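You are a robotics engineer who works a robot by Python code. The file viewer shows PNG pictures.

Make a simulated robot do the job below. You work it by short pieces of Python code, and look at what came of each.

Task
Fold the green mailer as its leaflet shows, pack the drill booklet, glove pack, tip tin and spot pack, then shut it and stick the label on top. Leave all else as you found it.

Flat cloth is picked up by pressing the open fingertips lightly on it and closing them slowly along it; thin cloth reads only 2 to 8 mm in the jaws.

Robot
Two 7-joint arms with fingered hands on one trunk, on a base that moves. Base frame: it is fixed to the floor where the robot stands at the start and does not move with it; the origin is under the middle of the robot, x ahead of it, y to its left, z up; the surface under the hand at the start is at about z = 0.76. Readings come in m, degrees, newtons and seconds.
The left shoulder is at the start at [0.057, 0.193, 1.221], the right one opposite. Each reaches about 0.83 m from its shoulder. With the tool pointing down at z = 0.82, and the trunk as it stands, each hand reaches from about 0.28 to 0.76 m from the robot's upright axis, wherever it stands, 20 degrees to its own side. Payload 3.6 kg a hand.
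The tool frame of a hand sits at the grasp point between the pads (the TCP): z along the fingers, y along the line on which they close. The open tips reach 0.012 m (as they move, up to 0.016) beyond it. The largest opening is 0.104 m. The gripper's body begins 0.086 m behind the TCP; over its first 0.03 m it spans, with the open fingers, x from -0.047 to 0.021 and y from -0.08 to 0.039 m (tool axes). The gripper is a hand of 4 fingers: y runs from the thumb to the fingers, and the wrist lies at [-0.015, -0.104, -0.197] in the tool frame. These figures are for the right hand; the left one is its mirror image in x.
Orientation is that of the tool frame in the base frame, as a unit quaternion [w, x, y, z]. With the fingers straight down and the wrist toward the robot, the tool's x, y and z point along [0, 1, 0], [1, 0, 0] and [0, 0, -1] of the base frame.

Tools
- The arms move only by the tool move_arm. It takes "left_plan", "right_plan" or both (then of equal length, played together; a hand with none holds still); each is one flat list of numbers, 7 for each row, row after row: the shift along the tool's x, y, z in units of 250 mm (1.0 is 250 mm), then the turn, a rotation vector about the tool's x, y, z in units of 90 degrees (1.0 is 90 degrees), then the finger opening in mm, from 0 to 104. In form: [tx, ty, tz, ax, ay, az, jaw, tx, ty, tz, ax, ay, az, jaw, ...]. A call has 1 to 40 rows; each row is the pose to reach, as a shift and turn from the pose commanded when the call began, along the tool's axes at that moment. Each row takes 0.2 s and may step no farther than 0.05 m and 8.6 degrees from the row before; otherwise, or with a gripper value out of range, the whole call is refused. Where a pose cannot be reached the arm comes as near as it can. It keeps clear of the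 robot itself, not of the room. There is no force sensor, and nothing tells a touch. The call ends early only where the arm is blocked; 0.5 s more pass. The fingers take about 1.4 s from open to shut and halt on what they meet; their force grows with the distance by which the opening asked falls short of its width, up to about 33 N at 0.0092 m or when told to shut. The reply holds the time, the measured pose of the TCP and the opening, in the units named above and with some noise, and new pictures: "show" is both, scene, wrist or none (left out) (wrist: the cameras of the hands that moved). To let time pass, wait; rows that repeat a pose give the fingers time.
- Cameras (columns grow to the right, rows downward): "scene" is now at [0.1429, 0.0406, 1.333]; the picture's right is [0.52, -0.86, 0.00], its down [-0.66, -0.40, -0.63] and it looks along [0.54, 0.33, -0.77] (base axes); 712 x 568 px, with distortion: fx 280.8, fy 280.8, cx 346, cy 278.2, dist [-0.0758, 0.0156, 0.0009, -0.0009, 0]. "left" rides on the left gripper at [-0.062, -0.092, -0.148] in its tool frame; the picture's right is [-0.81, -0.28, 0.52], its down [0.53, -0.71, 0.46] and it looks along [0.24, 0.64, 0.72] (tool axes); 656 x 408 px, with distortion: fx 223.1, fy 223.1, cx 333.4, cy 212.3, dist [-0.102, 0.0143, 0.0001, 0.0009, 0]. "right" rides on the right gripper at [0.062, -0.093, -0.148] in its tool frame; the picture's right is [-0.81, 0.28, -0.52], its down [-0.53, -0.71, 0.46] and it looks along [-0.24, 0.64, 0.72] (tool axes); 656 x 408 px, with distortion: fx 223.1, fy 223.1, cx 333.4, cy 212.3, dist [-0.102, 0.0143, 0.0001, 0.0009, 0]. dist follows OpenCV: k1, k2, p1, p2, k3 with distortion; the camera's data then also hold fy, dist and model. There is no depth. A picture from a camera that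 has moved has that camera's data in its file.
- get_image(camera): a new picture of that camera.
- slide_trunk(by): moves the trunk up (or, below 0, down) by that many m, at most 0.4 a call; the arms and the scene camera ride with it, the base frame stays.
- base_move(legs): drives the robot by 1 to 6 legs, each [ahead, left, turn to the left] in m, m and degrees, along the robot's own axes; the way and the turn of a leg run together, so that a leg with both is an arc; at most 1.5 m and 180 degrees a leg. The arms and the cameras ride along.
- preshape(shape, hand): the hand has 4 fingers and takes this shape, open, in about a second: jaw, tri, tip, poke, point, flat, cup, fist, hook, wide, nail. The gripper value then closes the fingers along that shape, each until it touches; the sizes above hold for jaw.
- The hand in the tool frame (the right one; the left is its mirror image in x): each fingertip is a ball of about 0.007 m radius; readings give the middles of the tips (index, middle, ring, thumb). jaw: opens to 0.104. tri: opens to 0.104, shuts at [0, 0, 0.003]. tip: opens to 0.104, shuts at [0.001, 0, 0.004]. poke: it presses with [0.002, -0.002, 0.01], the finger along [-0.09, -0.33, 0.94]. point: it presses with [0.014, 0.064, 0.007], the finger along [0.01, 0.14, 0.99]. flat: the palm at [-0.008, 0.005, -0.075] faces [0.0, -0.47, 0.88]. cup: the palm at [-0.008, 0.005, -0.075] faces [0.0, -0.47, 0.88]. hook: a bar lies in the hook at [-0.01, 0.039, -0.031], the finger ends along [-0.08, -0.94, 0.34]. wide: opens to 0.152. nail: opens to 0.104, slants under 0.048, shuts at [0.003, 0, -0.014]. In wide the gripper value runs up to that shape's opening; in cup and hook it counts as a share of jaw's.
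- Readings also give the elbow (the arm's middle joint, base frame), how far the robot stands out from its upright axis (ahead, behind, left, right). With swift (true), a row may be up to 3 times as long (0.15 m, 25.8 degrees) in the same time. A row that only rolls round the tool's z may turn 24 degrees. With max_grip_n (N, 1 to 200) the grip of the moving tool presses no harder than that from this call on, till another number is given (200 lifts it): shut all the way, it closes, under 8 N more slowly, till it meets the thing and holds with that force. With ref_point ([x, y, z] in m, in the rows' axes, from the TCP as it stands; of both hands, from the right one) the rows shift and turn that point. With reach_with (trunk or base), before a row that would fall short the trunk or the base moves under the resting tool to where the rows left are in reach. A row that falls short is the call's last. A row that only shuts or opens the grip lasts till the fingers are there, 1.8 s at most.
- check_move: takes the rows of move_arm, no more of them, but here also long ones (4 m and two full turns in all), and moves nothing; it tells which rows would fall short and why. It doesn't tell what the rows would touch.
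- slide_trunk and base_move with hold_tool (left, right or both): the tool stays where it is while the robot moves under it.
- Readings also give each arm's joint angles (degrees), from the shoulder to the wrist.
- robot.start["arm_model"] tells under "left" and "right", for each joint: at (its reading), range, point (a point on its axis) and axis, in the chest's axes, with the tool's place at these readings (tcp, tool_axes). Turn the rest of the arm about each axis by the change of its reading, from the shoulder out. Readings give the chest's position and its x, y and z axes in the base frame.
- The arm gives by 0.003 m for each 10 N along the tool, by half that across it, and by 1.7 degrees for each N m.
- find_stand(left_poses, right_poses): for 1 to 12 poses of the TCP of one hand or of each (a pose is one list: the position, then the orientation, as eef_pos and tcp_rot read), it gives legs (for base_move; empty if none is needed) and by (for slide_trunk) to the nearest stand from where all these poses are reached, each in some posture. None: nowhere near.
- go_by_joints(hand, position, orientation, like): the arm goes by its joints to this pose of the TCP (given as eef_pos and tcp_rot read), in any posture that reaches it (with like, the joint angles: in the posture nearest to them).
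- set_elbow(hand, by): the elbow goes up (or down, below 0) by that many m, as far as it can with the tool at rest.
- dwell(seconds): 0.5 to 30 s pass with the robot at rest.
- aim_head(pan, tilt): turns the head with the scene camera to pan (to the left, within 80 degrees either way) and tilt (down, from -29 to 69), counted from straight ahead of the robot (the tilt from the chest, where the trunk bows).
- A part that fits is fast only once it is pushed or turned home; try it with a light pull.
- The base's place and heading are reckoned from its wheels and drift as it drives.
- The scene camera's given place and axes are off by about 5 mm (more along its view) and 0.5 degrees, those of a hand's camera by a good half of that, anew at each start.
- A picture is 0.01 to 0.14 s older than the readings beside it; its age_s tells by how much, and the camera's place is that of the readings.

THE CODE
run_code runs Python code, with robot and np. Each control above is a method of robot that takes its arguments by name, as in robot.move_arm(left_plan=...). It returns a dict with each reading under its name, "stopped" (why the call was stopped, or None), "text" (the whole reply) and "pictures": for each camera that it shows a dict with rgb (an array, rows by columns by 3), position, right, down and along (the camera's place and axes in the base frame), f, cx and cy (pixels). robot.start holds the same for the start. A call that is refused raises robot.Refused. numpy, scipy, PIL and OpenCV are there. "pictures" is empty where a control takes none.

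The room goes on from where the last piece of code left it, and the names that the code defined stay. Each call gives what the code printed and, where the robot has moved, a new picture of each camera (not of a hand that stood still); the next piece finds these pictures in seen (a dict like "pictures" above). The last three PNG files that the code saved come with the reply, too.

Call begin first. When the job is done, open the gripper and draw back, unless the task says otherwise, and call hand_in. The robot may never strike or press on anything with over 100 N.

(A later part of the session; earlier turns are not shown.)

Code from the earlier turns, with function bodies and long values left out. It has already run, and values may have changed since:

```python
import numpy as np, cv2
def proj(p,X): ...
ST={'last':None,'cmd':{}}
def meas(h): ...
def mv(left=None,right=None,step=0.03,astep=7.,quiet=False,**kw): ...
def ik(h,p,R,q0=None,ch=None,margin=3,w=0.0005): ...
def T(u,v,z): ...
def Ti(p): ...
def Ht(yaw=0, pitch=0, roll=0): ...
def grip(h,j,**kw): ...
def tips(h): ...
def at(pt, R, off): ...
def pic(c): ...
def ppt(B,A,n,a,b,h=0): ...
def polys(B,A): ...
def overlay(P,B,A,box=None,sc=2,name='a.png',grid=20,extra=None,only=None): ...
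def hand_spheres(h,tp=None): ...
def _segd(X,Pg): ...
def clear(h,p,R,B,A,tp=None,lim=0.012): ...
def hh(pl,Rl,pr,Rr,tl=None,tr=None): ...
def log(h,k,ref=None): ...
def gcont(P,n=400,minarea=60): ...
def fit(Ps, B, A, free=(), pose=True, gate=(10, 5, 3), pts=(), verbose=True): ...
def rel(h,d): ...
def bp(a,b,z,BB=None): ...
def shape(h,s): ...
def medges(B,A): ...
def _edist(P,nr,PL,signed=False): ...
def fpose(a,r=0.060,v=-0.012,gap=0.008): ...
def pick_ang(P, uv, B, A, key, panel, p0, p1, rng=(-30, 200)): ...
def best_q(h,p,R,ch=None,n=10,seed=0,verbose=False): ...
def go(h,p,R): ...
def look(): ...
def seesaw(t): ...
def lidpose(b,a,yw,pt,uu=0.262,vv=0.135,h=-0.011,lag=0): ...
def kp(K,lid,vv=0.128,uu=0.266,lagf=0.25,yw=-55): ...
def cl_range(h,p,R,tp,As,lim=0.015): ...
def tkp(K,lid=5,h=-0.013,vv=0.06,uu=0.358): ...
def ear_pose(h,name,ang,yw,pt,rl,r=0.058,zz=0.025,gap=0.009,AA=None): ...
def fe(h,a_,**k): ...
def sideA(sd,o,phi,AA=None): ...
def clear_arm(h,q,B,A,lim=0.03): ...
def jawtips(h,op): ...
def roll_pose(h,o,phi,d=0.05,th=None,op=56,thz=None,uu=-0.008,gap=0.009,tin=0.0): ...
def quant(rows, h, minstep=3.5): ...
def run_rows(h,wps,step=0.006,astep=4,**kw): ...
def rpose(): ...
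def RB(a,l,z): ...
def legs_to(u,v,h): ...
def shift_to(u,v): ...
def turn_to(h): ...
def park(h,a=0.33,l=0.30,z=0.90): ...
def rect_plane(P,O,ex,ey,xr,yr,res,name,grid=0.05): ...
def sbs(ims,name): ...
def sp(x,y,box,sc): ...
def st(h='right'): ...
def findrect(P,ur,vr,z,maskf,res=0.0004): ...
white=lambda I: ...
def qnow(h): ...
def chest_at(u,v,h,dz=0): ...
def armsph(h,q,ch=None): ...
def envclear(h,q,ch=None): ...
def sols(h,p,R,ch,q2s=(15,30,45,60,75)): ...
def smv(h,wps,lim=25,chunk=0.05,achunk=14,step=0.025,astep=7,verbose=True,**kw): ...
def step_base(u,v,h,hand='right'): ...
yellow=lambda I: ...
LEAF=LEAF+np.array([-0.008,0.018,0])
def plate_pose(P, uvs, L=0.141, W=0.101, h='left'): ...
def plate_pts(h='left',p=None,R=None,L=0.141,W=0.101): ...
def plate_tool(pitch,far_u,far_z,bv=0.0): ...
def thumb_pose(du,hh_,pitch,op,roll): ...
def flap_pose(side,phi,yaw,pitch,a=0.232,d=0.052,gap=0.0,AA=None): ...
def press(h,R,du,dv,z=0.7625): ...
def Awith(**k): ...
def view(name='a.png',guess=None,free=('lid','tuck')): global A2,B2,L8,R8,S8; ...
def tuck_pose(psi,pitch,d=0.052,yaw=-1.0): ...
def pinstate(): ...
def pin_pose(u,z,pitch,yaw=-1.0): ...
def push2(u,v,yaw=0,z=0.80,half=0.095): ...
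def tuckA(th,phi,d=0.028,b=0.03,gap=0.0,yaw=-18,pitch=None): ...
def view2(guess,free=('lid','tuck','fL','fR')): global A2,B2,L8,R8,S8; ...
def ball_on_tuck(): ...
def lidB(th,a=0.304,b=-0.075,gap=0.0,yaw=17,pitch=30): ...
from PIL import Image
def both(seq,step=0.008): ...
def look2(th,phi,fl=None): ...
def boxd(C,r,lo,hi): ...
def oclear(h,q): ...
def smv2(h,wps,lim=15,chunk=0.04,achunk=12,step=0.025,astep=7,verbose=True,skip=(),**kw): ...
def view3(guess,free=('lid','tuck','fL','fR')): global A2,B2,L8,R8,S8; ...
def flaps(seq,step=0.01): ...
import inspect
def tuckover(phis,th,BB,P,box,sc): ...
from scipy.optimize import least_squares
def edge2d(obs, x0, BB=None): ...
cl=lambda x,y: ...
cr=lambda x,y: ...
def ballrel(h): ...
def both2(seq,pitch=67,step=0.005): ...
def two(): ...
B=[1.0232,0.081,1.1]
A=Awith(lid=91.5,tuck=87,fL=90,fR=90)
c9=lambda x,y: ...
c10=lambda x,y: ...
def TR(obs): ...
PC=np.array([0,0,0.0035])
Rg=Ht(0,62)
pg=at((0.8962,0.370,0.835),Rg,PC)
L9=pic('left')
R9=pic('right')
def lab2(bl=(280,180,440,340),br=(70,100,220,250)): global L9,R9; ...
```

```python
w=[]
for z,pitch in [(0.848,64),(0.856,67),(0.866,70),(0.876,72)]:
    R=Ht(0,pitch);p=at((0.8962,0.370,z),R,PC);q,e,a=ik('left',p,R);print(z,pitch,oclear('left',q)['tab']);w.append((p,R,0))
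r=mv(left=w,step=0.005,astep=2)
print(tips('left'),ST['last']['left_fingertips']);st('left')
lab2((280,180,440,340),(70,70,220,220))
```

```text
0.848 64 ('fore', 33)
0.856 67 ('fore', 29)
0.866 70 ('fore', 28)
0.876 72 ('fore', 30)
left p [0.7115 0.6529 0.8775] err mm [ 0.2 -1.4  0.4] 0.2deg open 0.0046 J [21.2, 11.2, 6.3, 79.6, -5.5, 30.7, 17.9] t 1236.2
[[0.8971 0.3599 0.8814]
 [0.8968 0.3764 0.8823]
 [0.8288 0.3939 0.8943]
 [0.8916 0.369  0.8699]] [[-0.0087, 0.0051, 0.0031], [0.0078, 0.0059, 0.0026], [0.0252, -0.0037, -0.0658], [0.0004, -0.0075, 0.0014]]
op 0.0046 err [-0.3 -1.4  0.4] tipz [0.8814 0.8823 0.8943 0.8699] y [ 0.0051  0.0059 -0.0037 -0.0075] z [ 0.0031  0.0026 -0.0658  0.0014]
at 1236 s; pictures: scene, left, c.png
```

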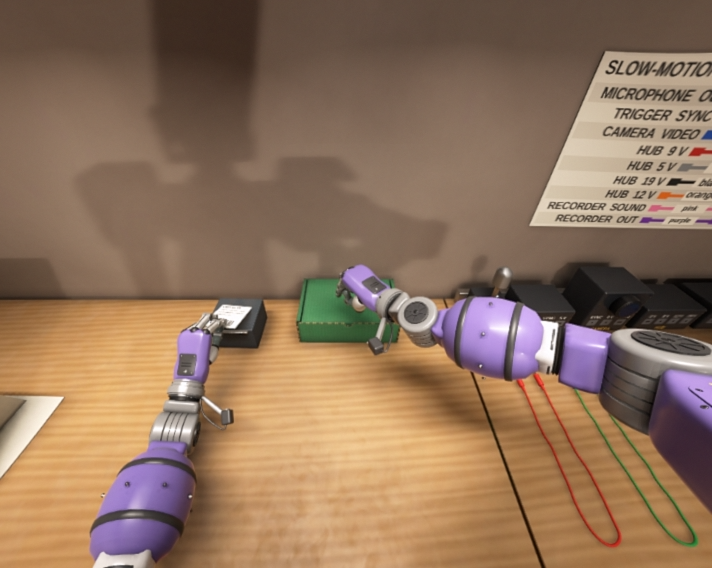

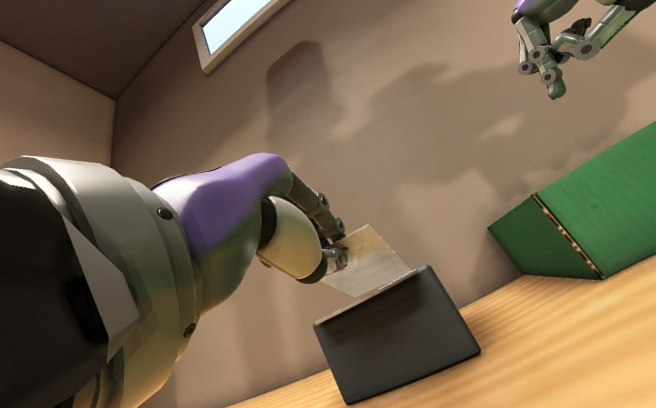

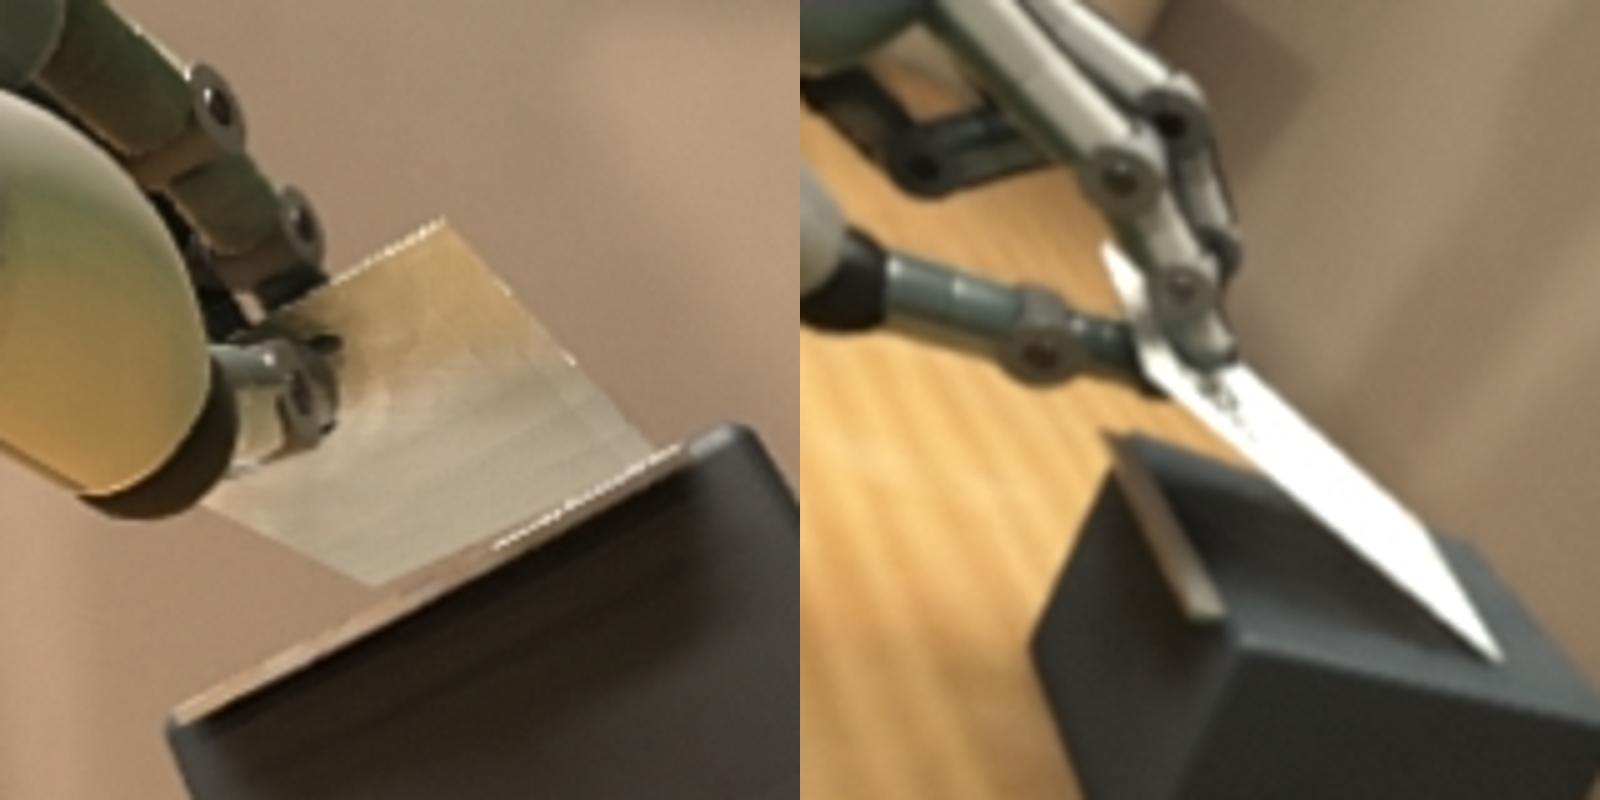

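```python
w=[]
for z,pitch in [(0.884,76),(0.893,80),(0.903,84),(0.915,86)]:
    R=Ht(0,pitch);p=at((0.898,0.370,z),R,PC);q,e,a=ik('left',p,R);print(z,pitch,round(e,4),np.round(q),oclear('left',q)['tab']);w.append((p,R,0))
r=mv(left=w,step=0.005,astep=2.5)
print(tips('left'),ST['last']['left_fingertips']);st('left')
lab2((280,180,440,340),(90,50,240,200))
```

```text
0.884 76 0.0 [23. 11.  7. 76. -5. 36. 17.] ('fore', 22)
0.893 80 0.0 [24. 10.  7. 74. -5. 42. 16.] ('fore', 16)
0.903 84 0.0 [25. 10.  8. 71. -4. 47. 16.] ('fore', 11)
0.915 86 0.0 [26.  9.  8. 72. -4. 48. 16.] ('fore', 16)
left p [0.7132 0.6534 0.9163] err mm [ 0.3 -1.5  1.1] 0.1deg open 0.0044 J [25.9, 8.4, 9.2, 71.9, -6.3, 47.9, 16.7] t 1238.2
[[0.8984 0.3598 0.92  ]
 [0.8969 0.3772 0.9227]
 [0.8284 0.3936 0.9173]
 [0.8952 0.3689 0.9087]] [[-0.0087, 0.004, 0.0038], [0.0087, 0.0066, 0.0021], [0.0252, -0.0037, -0.0658], [0.0004, -0.0075, 0.0014]]
op 0.0044 err [-0.2 -1.5  1.1] tipz [0.92   0.9227 0.9173 0.9087] y [ 0.004   0.0066 -0.0037 -0.0075] z [ 0.0038  0.0021 -0.0658  0.0014]
at 1238 s; pictures: scene, left, c.png
```

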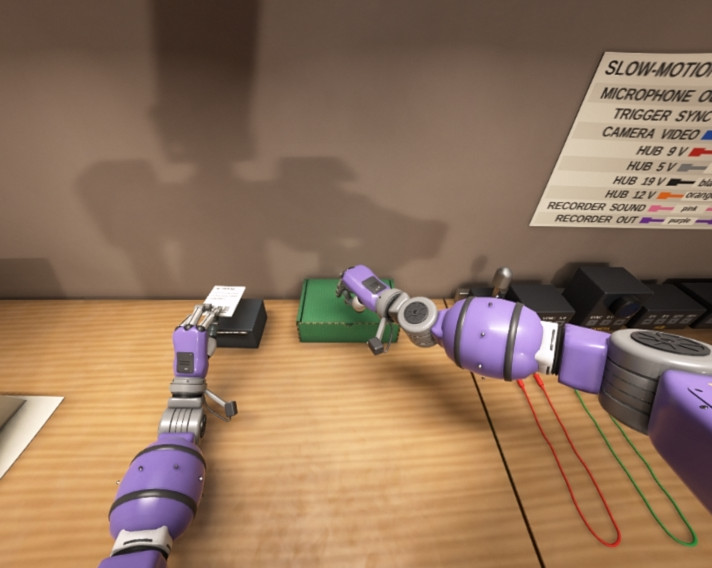

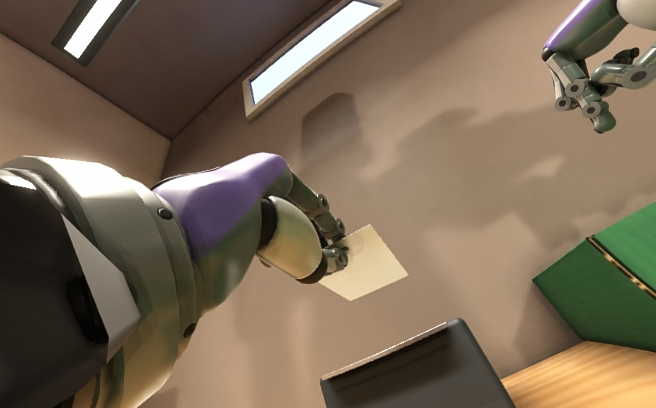

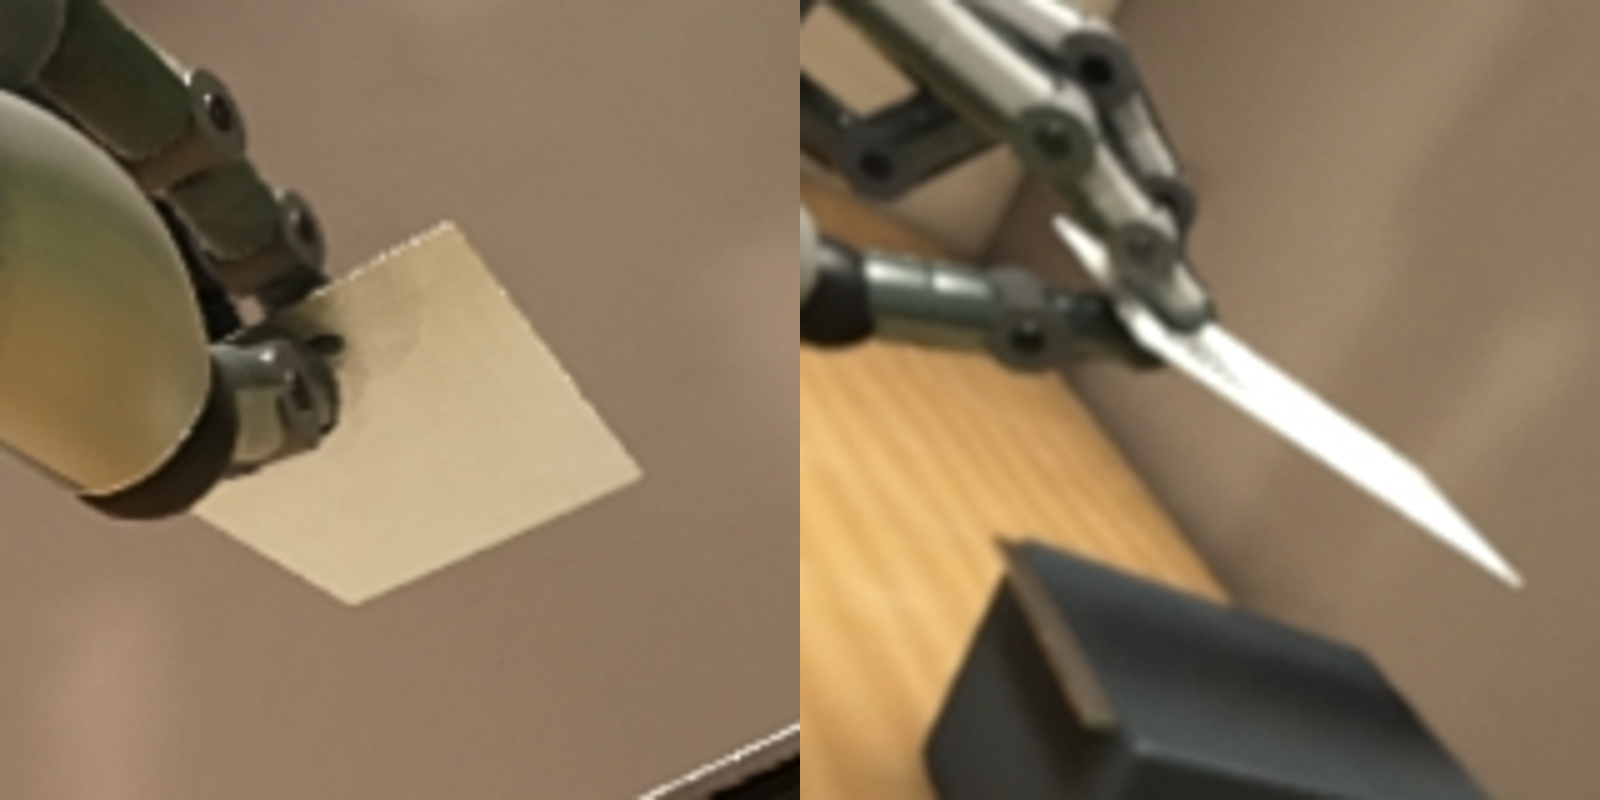

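```python
cl=lambda x,y:(280+x/5-.5,180+y/5-.5);cr=lambda x,y:(90+(x-800)/5.333-.5,50+y/5.333-.5)
S9=pic('scene')
pm,Rm=meas('left')[:2]
from scipy.spatial.transform import Rotation as Rot
LL,LW=0.113,0.076
def labcorn(x):
    # x: centre(3) + rotvec(3) in tool frame; label local: X=left(+tool x), Z=long axis
    Rr_=Rot.from_rotvec(x[3:6]).as_matrix()
    loc={'nL':(LW/2,0,-LL/2),'nR':(-LW/2,0,-LL/2),'fL':(LW/2,0,LL/2),'fR':(-LW/2,0,LL/2)}
    return {k:x[:3]+Rr_@np.array(v) for k,v in loc.items()},Rr_
def fitlab(obs,pm,Rm,x0=(0,-0.005,0.045,0.1,0,0)):
    def res(x):
        C,_=labcorn(x);return np.concatenate([(np.ravel(proj(P,pm+Rm@C[k]))-np.array(uv))*w for P,k,uv,w in obs])
    s=least_squares(res,np.array(x0,float),x_scale=[.001]*3+[.01]*3);return s.x,np.round(s.fun,1)
xl,rs=fitlab([(L9,'nR',cl(450,220),1),(L9,'fR',cl(644,473),1),(L9,'fL',cl(353,606),1),(R9,'nL',cr(1055,215),.4),(R9,'fR',cr(1524,587),.4),(R9,'fL',cr(1420,468),.4)],pm,Rm)
print(np.round(xl[:3],4),np.round(np.degrees(xl[3:]),1),rs)
C,Rlab=labcorn(xl)
for k in C: print(k,np.round(C[k],4),np.round(Ti(pm+Rm@C[k]),4))
B2,A2=fit([S9,R9,L9],B,A,free=())
sbs([overlay(S9,B2,A2,(180,260,420,370),6,'a.png')],'a.png')
```

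```text
[ 0.0017 -0.0043  0.0459] [5.1 2.6 2.4] [-0.   0.  -0.2  0.   0.2 -0.2  0.2  0.1  0.   0.  -0.6  0.1]
nL [ 0.037   0.0023 -0.012 ] [0.8825 0.4055 0.9194]
nR [-0.0389 -0.001  -0.0087] [0.8856 0.3296 0.9159]
fL [ 0.0422 -0.0076  0.1004] [0.9939 0.4109 0.9016]
fR [-0.0336 -0.0109  0.1037] [0.997  0.335  0.8981]
B [1.0229, 0.0806, 0.5871] A {'F': 87.0, 'K': 90.0, 'lid': 91.5, 'fL': 90.0, 'eKL': 90.0, 'eFL': 90.0, 'eKR': 90.0, 'eFR': 90.0, 'oR': 90.0, 'sR': 90.0, 'iR': 90.0, 'oL': 90.0, 'sL': 90.0, 'iL': 90.0, 'fR': 90.0, 'tuck': 87.0} n [249, 231, 59] med 0.74
at 1238 s; pictures: a.png
```

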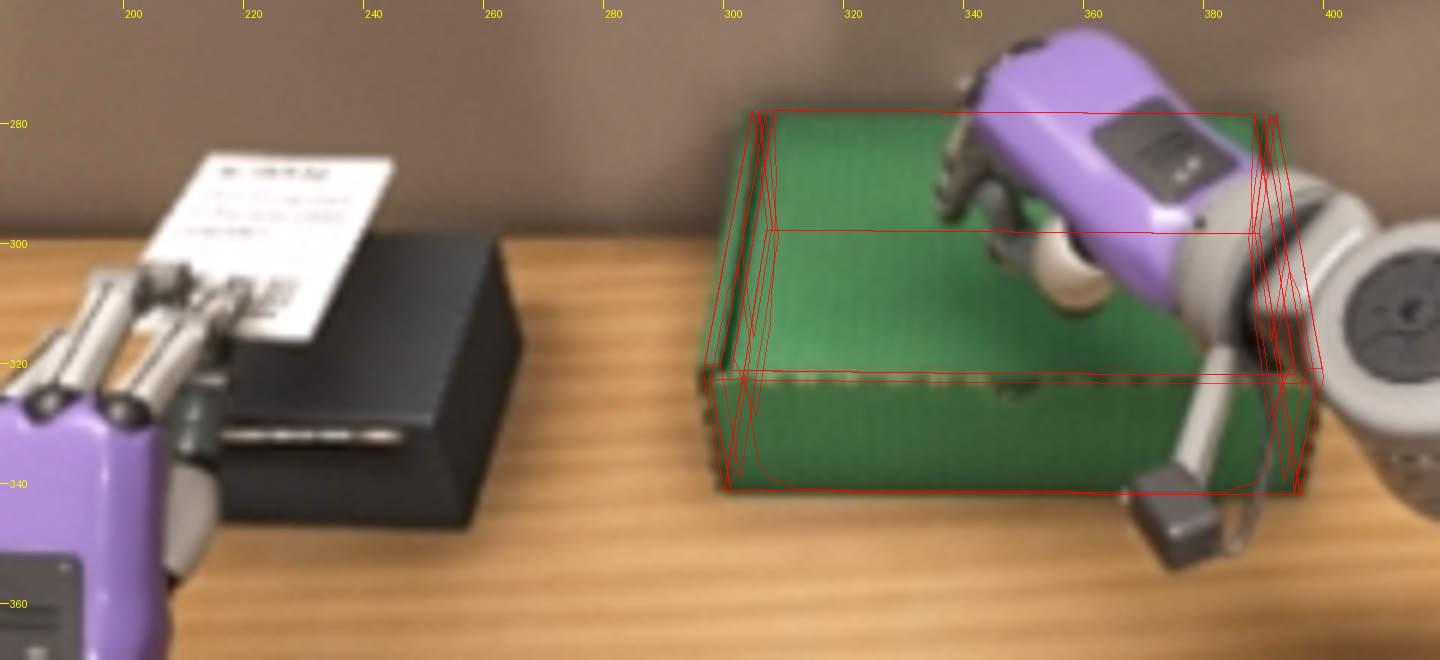

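```python
import os
print(os.getcwd(),[f for f in os.listdir('.') if f.endswith('.png')])
pics={}
for k,v in list(globals().items()):
    if isinstance(v,dict) and 'rgb' in v and 'position' in v: pics[k]=v
    elif isinstance(v,(list,tuple)) and len(v) and all(isinstance(x,dict) and 'rgb' in x for x in v):
        for i,x in enumerate(v): pics['%s[%d]'%(k,i)]=x
for k,v in pics.items():
    p=Ti(np.array(v['position']))
    if p[1]>0.45: print(k,np.round(p,2),v['rgb'].shape)
print(np.round(LEAF.min(0),3),np.round(LEAF.max(0),3))
```

```text
/workdir/runs/start0 ['a.png', 'c.png', 'now_l.png', 'now_s.png', 'now_r.png', 'o.png', 'b.png']
L2 [0.28 0.85 0.61] (408, 656, 3)
S0 [0.47 0.65 1.35] (568, 712, 3)
Ps[0] [0.47 0.65 1.35] (568, 712, 3)
Ps[1] [0.43 0.97 0.68] (408, 656, 3)
Ps[2] [0.56 0.49 0.97] (408, 656, 3)
R0 [0.56 0.49 0.97] (408, 656, 3)
L0 [0.43 0.97 0.68] (408, 656, 3)
S1 [0.47 0.65 1.35] (568, 712, 3)
R1 [0.89 0.64 0.97] (408, 656, 3)
R3 [0.89 0.64 0.92] (408, 656, 3)
R4 [0.84 0.63 0.92] (408, 656, 3)
R5 [0.89 0.64 0.93] (408, 656, 3)
R6 [0.89 0.64 0.91] (408, 656, 3)
S2 [0.41 0.68 1.31] (568, 712, 3)
S3 [0.48 0.69 1.35] (568, 712, 3)
R7 [0.87 1.02 0.94] (408, 656, 3)
Sa [0.28 0.74 1.38] (568, 712, 3)
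Sb [0.12 0.49 1.4 ] (568, 712, 3)
L3 [-0.03  0.83  0.61] (408, 656, 3)
L4 [0.59 0.52 0.97] (408, 656, 3)
[0.576 0.721 0.76 ] [0.764 1.153 1.025]
at 1238 s; pictures: none, as the robot has not moved
```

```python
ks=['Sa','Sb','L4','S1','S3','L0']
ims=[Image.fromarray(pics[k]['rgb']).resize((560,int(560*pics[k]['rgb'].shape[0]/pics[k]['rgb'].shape[1]))) for k in ks]
W=Image.new('RGB',(1680,900))
for i,im in enumerate(ims): W.paste(im,((i%3)*560,(i//3)*450))
W.save('b.png')
print([k for k in pics])
```

```text
['L2', 'S0', 'CAL[0]', 'CAL[1]', 'CAL[2]', 'CAL[3]', 'CAL[4]', 'CAL[5]', 'CAL[6]', 'CAL[7]', 'CAL[8]', 'CAL[9]', 'CAL[10]', 'CAL[11]', 'CAL[12]', 'CAL[13]', 'P1', 'P2', 'Ps[0]', 'Ps[1]', 'Ps[2]', 'R0', 'Pr', 'Lp', 'P0', 'L0', 'S1', 'R1', 'R3', 'R4', 'R5', 'R6', 'S2', 'S3', 'R7', 'R8', 'R9', 'Sa', 'Sb', 'L3', 'S4', 'L4', 'S5', 'L5', 'L6', 'S6', 'L7', 'S7', 'L8', 'L9', 'S8', 'S9', 'L10']
at 1238 s; pictures: b.png
```

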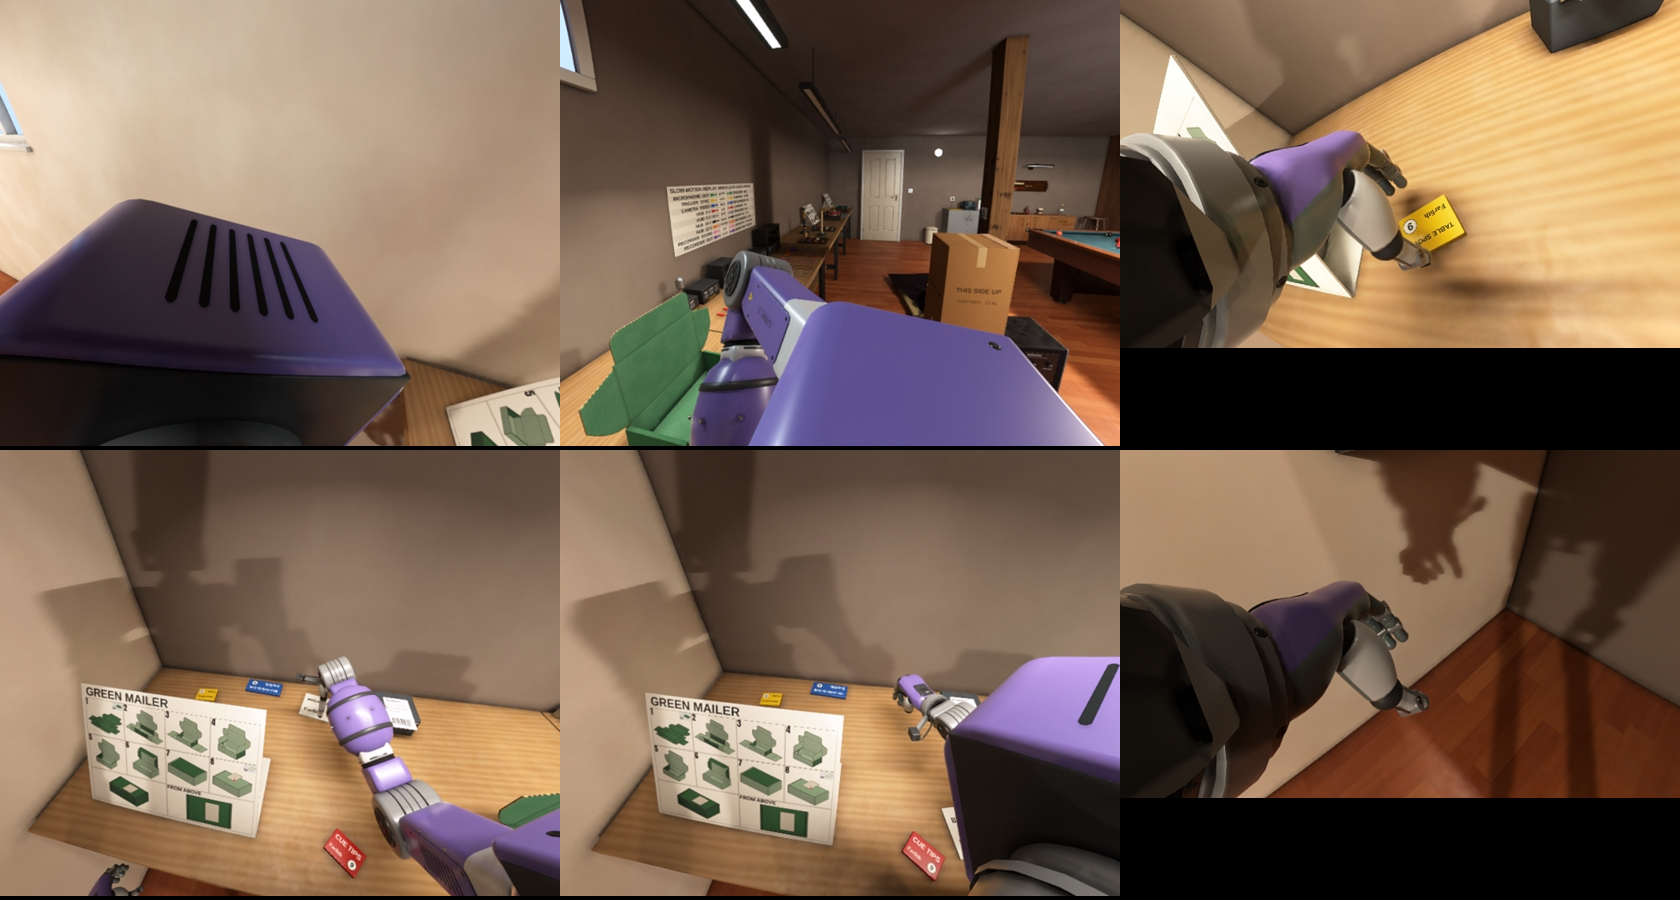

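```python
import cv2
def rect(P,quad,W=1500,H=1000):
    # undistort-free homography approx using undistorted points
    K=np.array([[280.8,0,346],[0,280.8,278.2],[0,0,1]]);D=np.array([-0.0758,0.0156,0.0009,-0.0009,0])
    u=cv2.undistortPoints(np.array(quad,np.float32)[:,None],K,D)[:,0]
    Hm=cv2.getPerspectiveTransform(np.array([[0,0],[W,0],[W,H],[0,H]],np.float32),u.astype(np.float32))
    g=np.stack(np.meshgrid(np.arange(W),np.arange(H)),-1).reshape(-1,1,2).astype(np.float32)
    n=cv2.perspectiveTransform(g,Hm)[:,0]
    px,_=cv2.projectPoints(np.c_[n,np.ones(len(n))],np.zeros(3),np.zeros(3),K,D)
    m=px.reshape(H,W,2).astype(np.float32)
    return cv2.remap(P['rgb'],m[...,0],m[...,1],cv2.INTER_CUBIC)
s=712/560
q3=[((647-560)*s,(693-450)*s),((844-560)*s,(715-450)*s),((833-560)*s,(845-450)*s),((660-560)*s,(813-450)*s)]
Image.fromarray(rect(pics['S3'],q3)).save('b.png')
for k in ['P0','P1','P2','Pr','Lp','S0','S2']: print(k,np.round(Ti(np.array(pics[k]['position'])),2))
```

```text
P0 [0.44 0.12 0.87]
P1 [0.44 0.12 0.87]
P2 [0.32 0.06 1.33]
Pr [ 0.5  -0.01  0.89]
Lp [0.44 0.38 0.97]
S0 [0.47 0.65 1.35]
S2 [0.41 0.68 1.31]
at 1238 s; pictures: b.png
```

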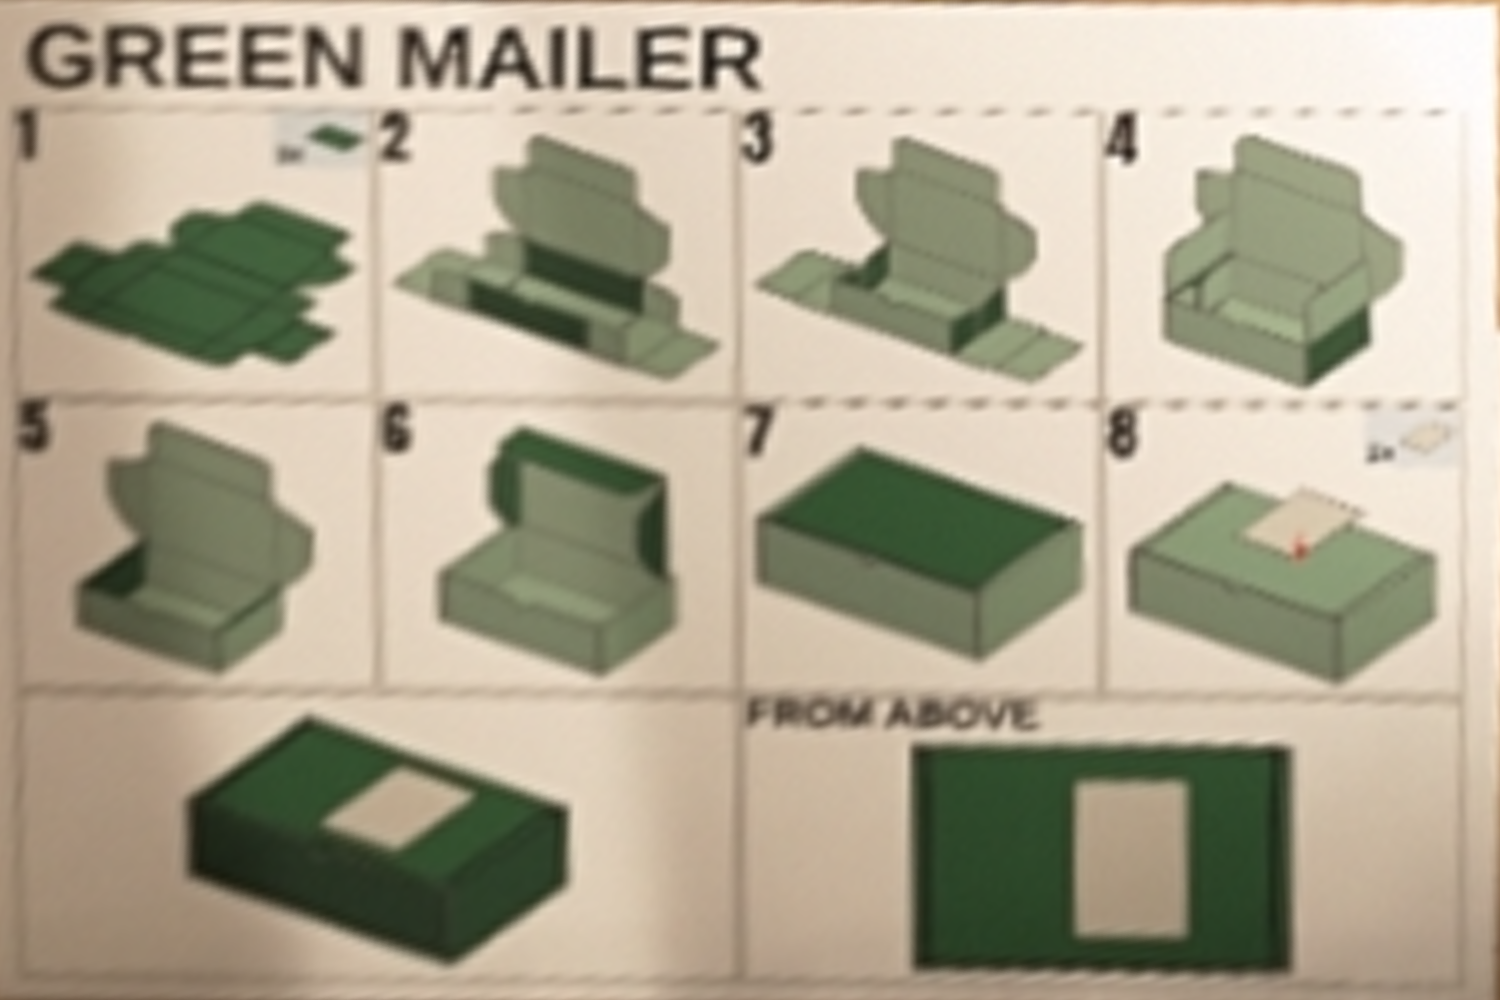

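```python
B=[1.0229,0.0808,0.9]
def lidz(a): return 0.8395-(0.082-a)*np.tan(np.radians(1.4))
TB=-0.019;AF=0.055
def labpose(droop,lift=0.0,xl_=None):
    # hand pose so that the label (rigid in hand) has its far edge centre at (AF,TB,lid+lift), level across, sloping by droop
    x=xl if xl_ is None else xl_
    C,Rl_=labcorn(x)
    Rw=Ht(B[2],90-droop)           # desired label axes in base
    R=Rw@Rl_.T
    return at(bp(AF,TB,lidz(AF)+lift,B),R,(C['fL']+C['fR'])/2),R
for dr,lf in [(20,0.04),(25,0.015),(25,0.0)]:
    p,R=labpose(dr,lf);q,e,a=ik('left',p,R);print(dr,lf,np.round(Ti(p),3),round(e,4),np.round(q),oclear('left',q),clear('left',p,R,B,A))
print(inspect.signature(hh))
ok=smv2('right',[(T(0.99,-0.05,0.94),Ht(30,38),0)],chunk=0.06,verbose=False);print(ok)
p,R=labpose(20,0.045)
if ok: ok=smv2('left',[(at((0.90,0.36,0.935),Ht(0,78),PC),Ht(0,78),0),(T(0.93,0.2,0.93),Ht(0,76),0),(p,R,0)],chunk=0.06,step=0.015,astep=3)
```

```text
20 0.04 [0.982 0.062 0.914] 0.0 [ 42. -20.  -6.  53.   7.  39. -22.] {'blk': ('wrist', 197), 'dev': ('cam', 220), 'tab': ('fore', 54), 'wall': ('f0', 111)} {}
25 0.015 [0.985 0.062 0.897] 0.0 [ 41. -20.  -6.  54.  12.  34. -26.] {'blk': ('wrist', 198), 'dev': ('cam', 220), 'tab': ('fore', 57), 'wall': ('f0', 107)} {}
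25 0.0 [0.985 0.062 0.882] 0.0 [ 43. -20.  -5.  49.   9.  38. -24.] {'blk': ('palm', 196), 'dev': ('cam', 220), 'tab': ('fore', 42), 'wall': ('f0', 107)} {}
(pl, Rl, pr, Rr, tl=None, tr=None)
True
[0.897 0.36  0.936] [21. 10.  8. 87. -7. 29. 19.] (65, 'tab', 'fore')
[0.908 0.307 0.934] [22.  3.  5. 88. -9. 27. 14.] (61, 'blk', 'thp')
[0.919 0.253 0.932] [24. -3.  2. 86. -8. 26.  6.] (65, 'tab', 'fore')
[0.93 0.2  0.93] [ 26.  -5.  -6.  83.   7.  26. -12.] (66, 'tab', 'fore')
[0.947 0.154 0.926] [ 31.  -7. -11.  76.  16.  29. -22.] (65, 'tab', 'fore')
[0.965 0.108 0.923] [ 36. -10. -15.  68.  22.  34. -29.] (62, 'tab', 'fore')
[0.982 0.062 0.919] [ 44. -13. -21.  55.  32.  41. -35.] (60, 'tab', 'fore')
at 1250 s; pictures: scene, right, left
```

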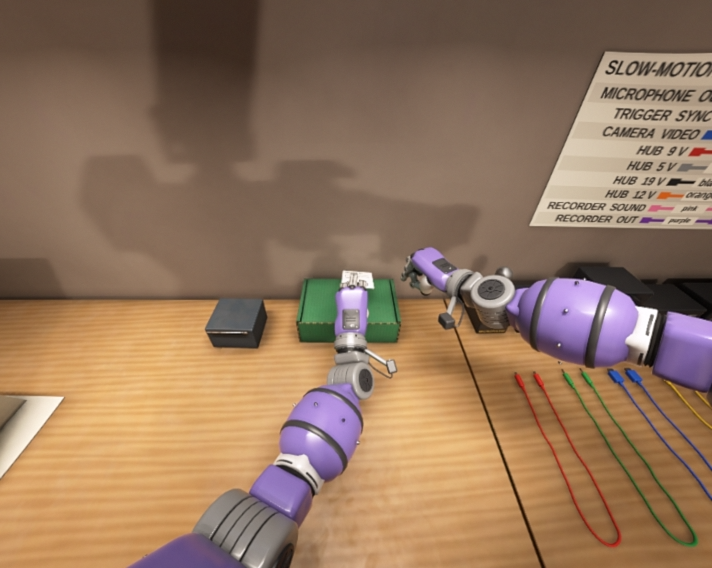

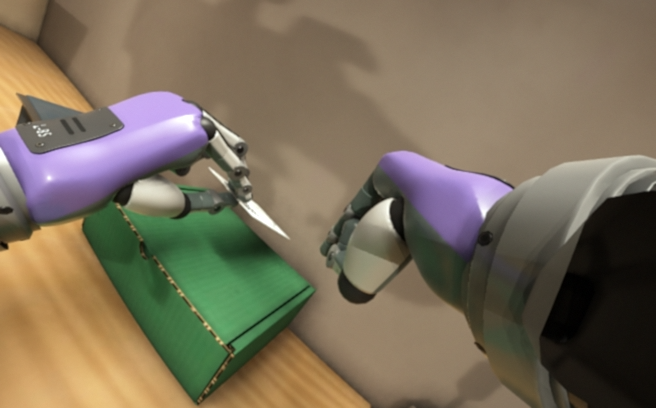

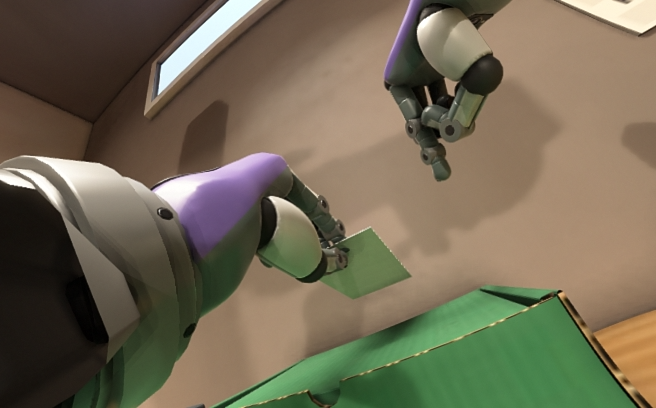

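```python
p,R=labpose(24,0.014)
r=mv(left=[(p,R,0)],step=0.01,astep=2)
S9=pic('scene');lab2((280,180,440,340),(180,150,330,300))
pm,Rm=meas('left')[:2]
B2,A2=fit([S9,R9,L9],B,A,free=())
C,_=labcorn(xl)
print({k:(np.round((np.ravel(proj(L9,pm+Rm@C[k]))+.5-(280,180))*5),np.round((np.ravel(proj(R9,pm+Rm@C[k]))+.5-(180,150))*5.333+(800,0))) for k in C})
sbs([overlay(R9,B2,A2,(60,150,340,408),3,'a.png'),overlay(S9,B2,A2,(280,250,420,370),6,'a.png')],'a.png')
```

```text
left p [0.9047 0.3952 0.896 ] err mm [ 1.3 -1.1  1.2] 0.3deg open 0.0019 J [44.7, -11.5, -24.8, 52.4, 40.3, 41.0, -38.9] t 1250.6
B [1.0219, 0.0815, 0.5126] A {'F': 87.0, 'K': 90.0, 'lid': 91.5, 'fL': 90.0, 'eKL': 90.0, 'eFL': 90.0, 'eKR': 90.0, 'eFR': 90.0, 'oR': 90.0, 'sR': 90.0, 'iR': 90.0, 'oL': 90.0, 'sL': 90.0, 'iL': 90.0, 'fR': 90.0, 'tuck': 87.0} n [248, 239, 166] med 0.7
{'nL': (array([ 62., 434.]), array([901., 200.])), 'nR': (array([456., 225.]), array([1150.,  447.])), 'fL': (array([357., 608.]), array([1142.,  376.])), 'fR': (array([647., 476.]), array([1330.,  553.]))}
at 1251 s; pictures: scene, left, c.png, a.png
```

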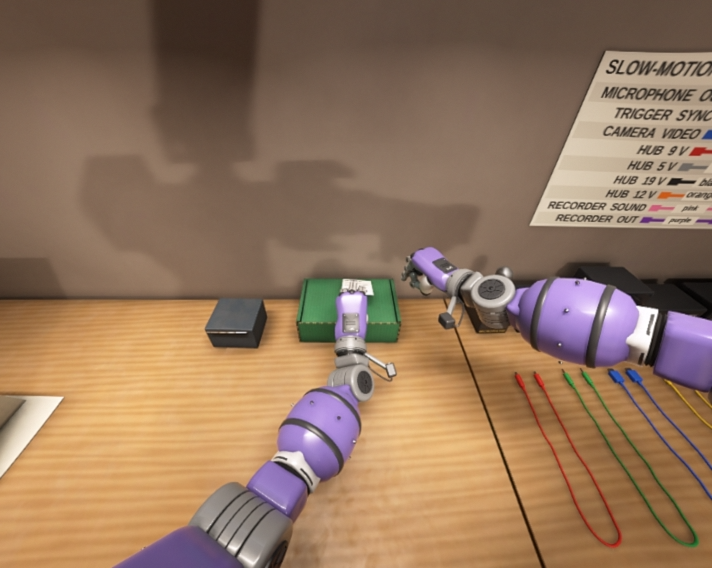

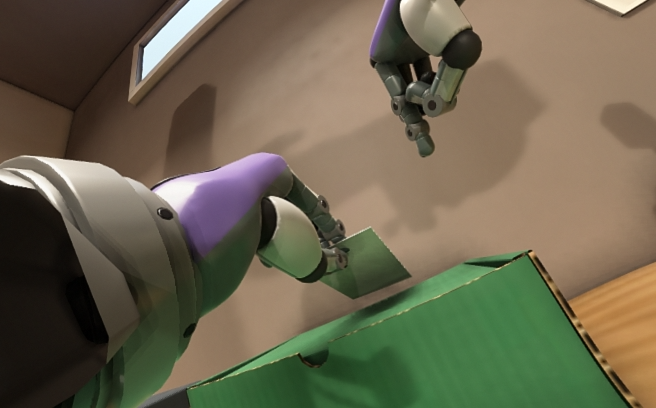

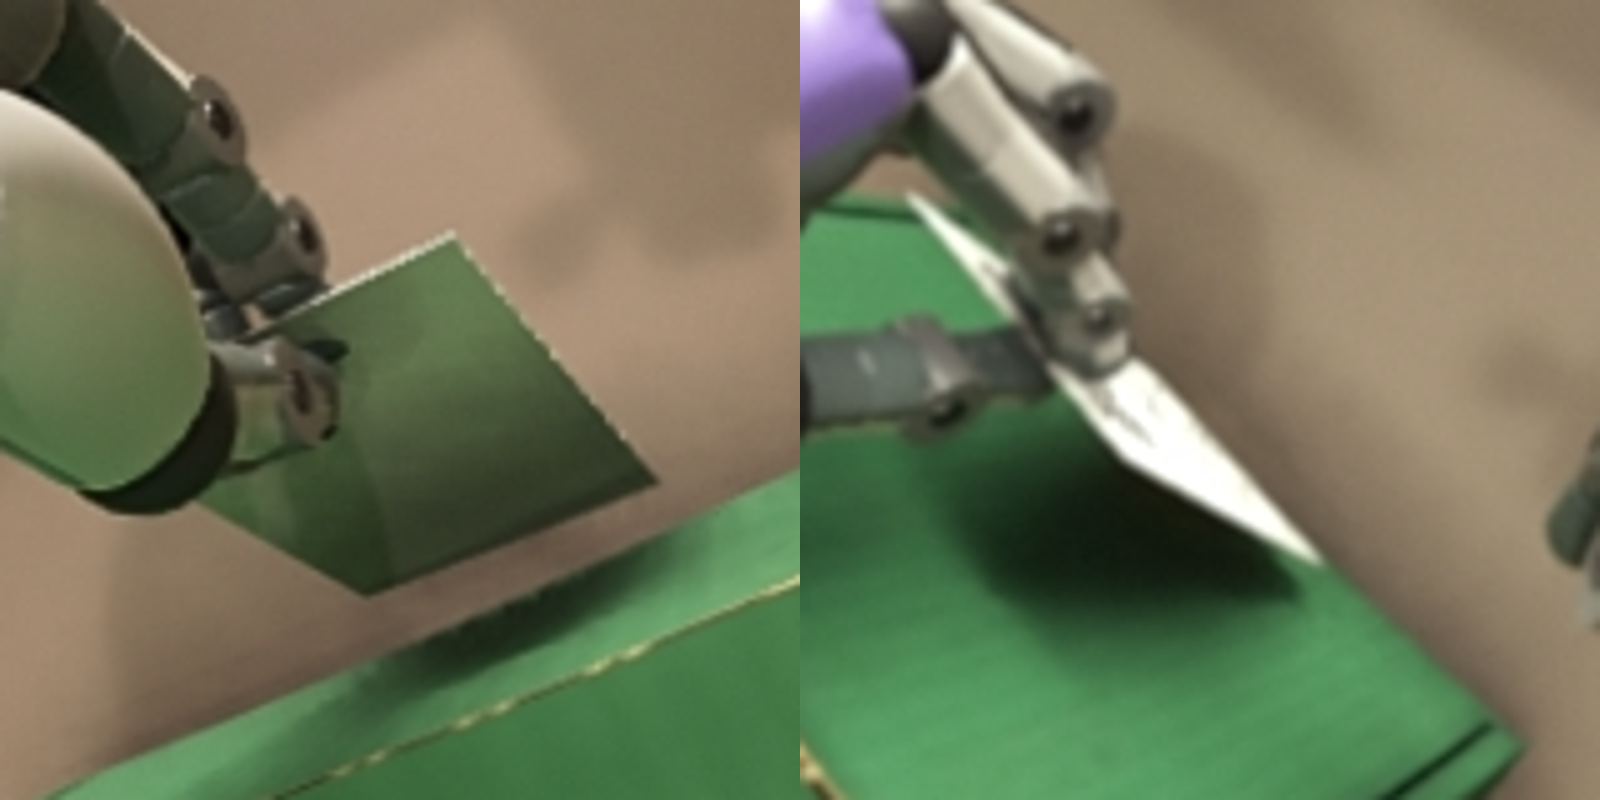

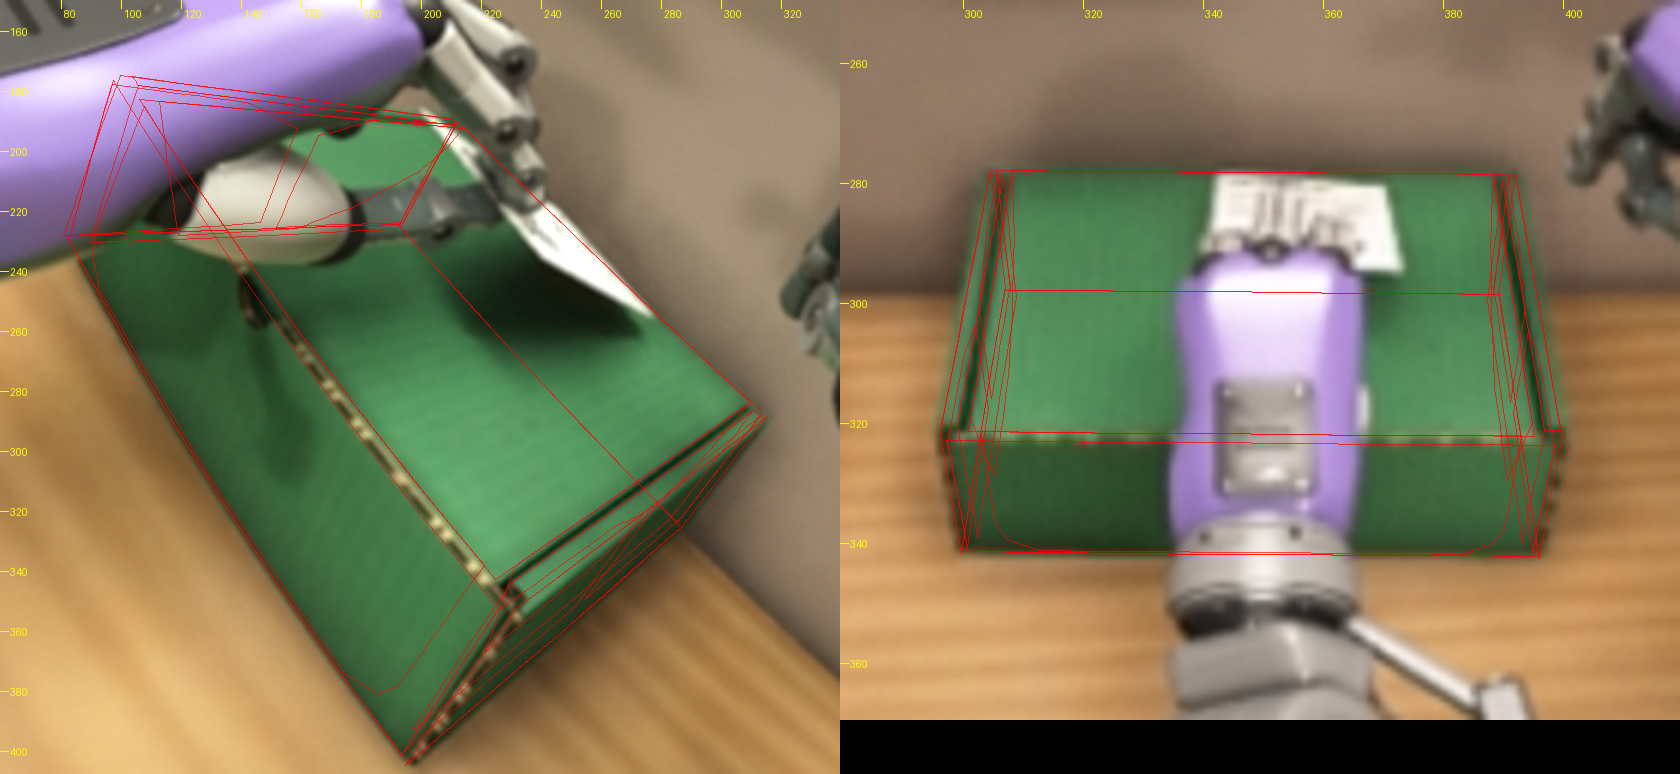

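```python
cr=lambda x,y:(180+(x-800)/5.333-.5,150+y/5.333-.5)
xl,rs=fitlab([(L9,'nR',cl(455,232),1),(L9,'fR',cl(660,483),1),(L9,'fL',cl(367,597),1),(R9,'nL',cr(905,191),.4),(R9,'nR',cr(1120,460),.4),(R9,'fR',cr(1325,566),.4),(S9,'fL',(342.2,278.7),.4),(S9,'fR',(370.7,280.7),.4),(S9,'nR',(373.3,295),.4)],pm,Rm,x0=xl)
print(np.round(xl[:3],4),np.round(np.degrees(xl[3:]),1),rs,ST['last']['left_fingertips'])
B=[1.0224,0.0812,0.7]
C,_=labcorn(xl)
for k in C: print(k,np.round(Ti(pm+Rm@C[k])-np.array([B[0],B[1],0]),4))
p1,R1=labpose(24,0.008);p,R=labpose(24,0.0)
q,e,a=ik('left',p,R);print(e,oclear('left',q),clear('left',p,R,B,A))
r=mv(left=[(p1,R1,0),(p,R,0)],step=0.004,astep=1.5)
S9=pic('scene');lab2((280,180,440,340),(180,150,330,300))
sbs([overlay(S9,B,A,(280,250,420,370),7,'a.png')],'a.png')
```

```text
[ 0.0003 -0.0052  0.0439] [5.2 0.9 6.3] [-0.1  0.2  0.4 -0.3 -0.5  0.  -0.   0.   0.5 -0.2 -0.1  0.2  0.3  0.3 -0.1  0.3 -0.   0. ] [[-0.0084, 0.003, 0.0033], [0.0088, 0.0051, 0.0033], [0.0252, -0.0037, -0.0658], [-0.0007, -0.0069, 0.0016]]
nL [-0.0475  0.0164  0.9018]
nR [-0.0499 -0.0595  0.8979]
fL [0.0558 0.0154 0.8559]
fR [ 0.0533 -0.0604  0.852 ]
2.435044147565487e-07 {'blk': ('palm', 200), 'dev': ('cam', 209), 'tab': ('fore', 35), 'wall': ('f1', 107)} {}
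left p [0.9063 0.3968 0.8803] err mm [ 1.8 -0.8 -0.6] 0.4deg open 0.0013 J [49.1, -11.6, -30.8, 42.7, 48.7, 50.2, -37.4] t 1251.8
at 1252 s; pictures: scene, left, c.png, a.png
```

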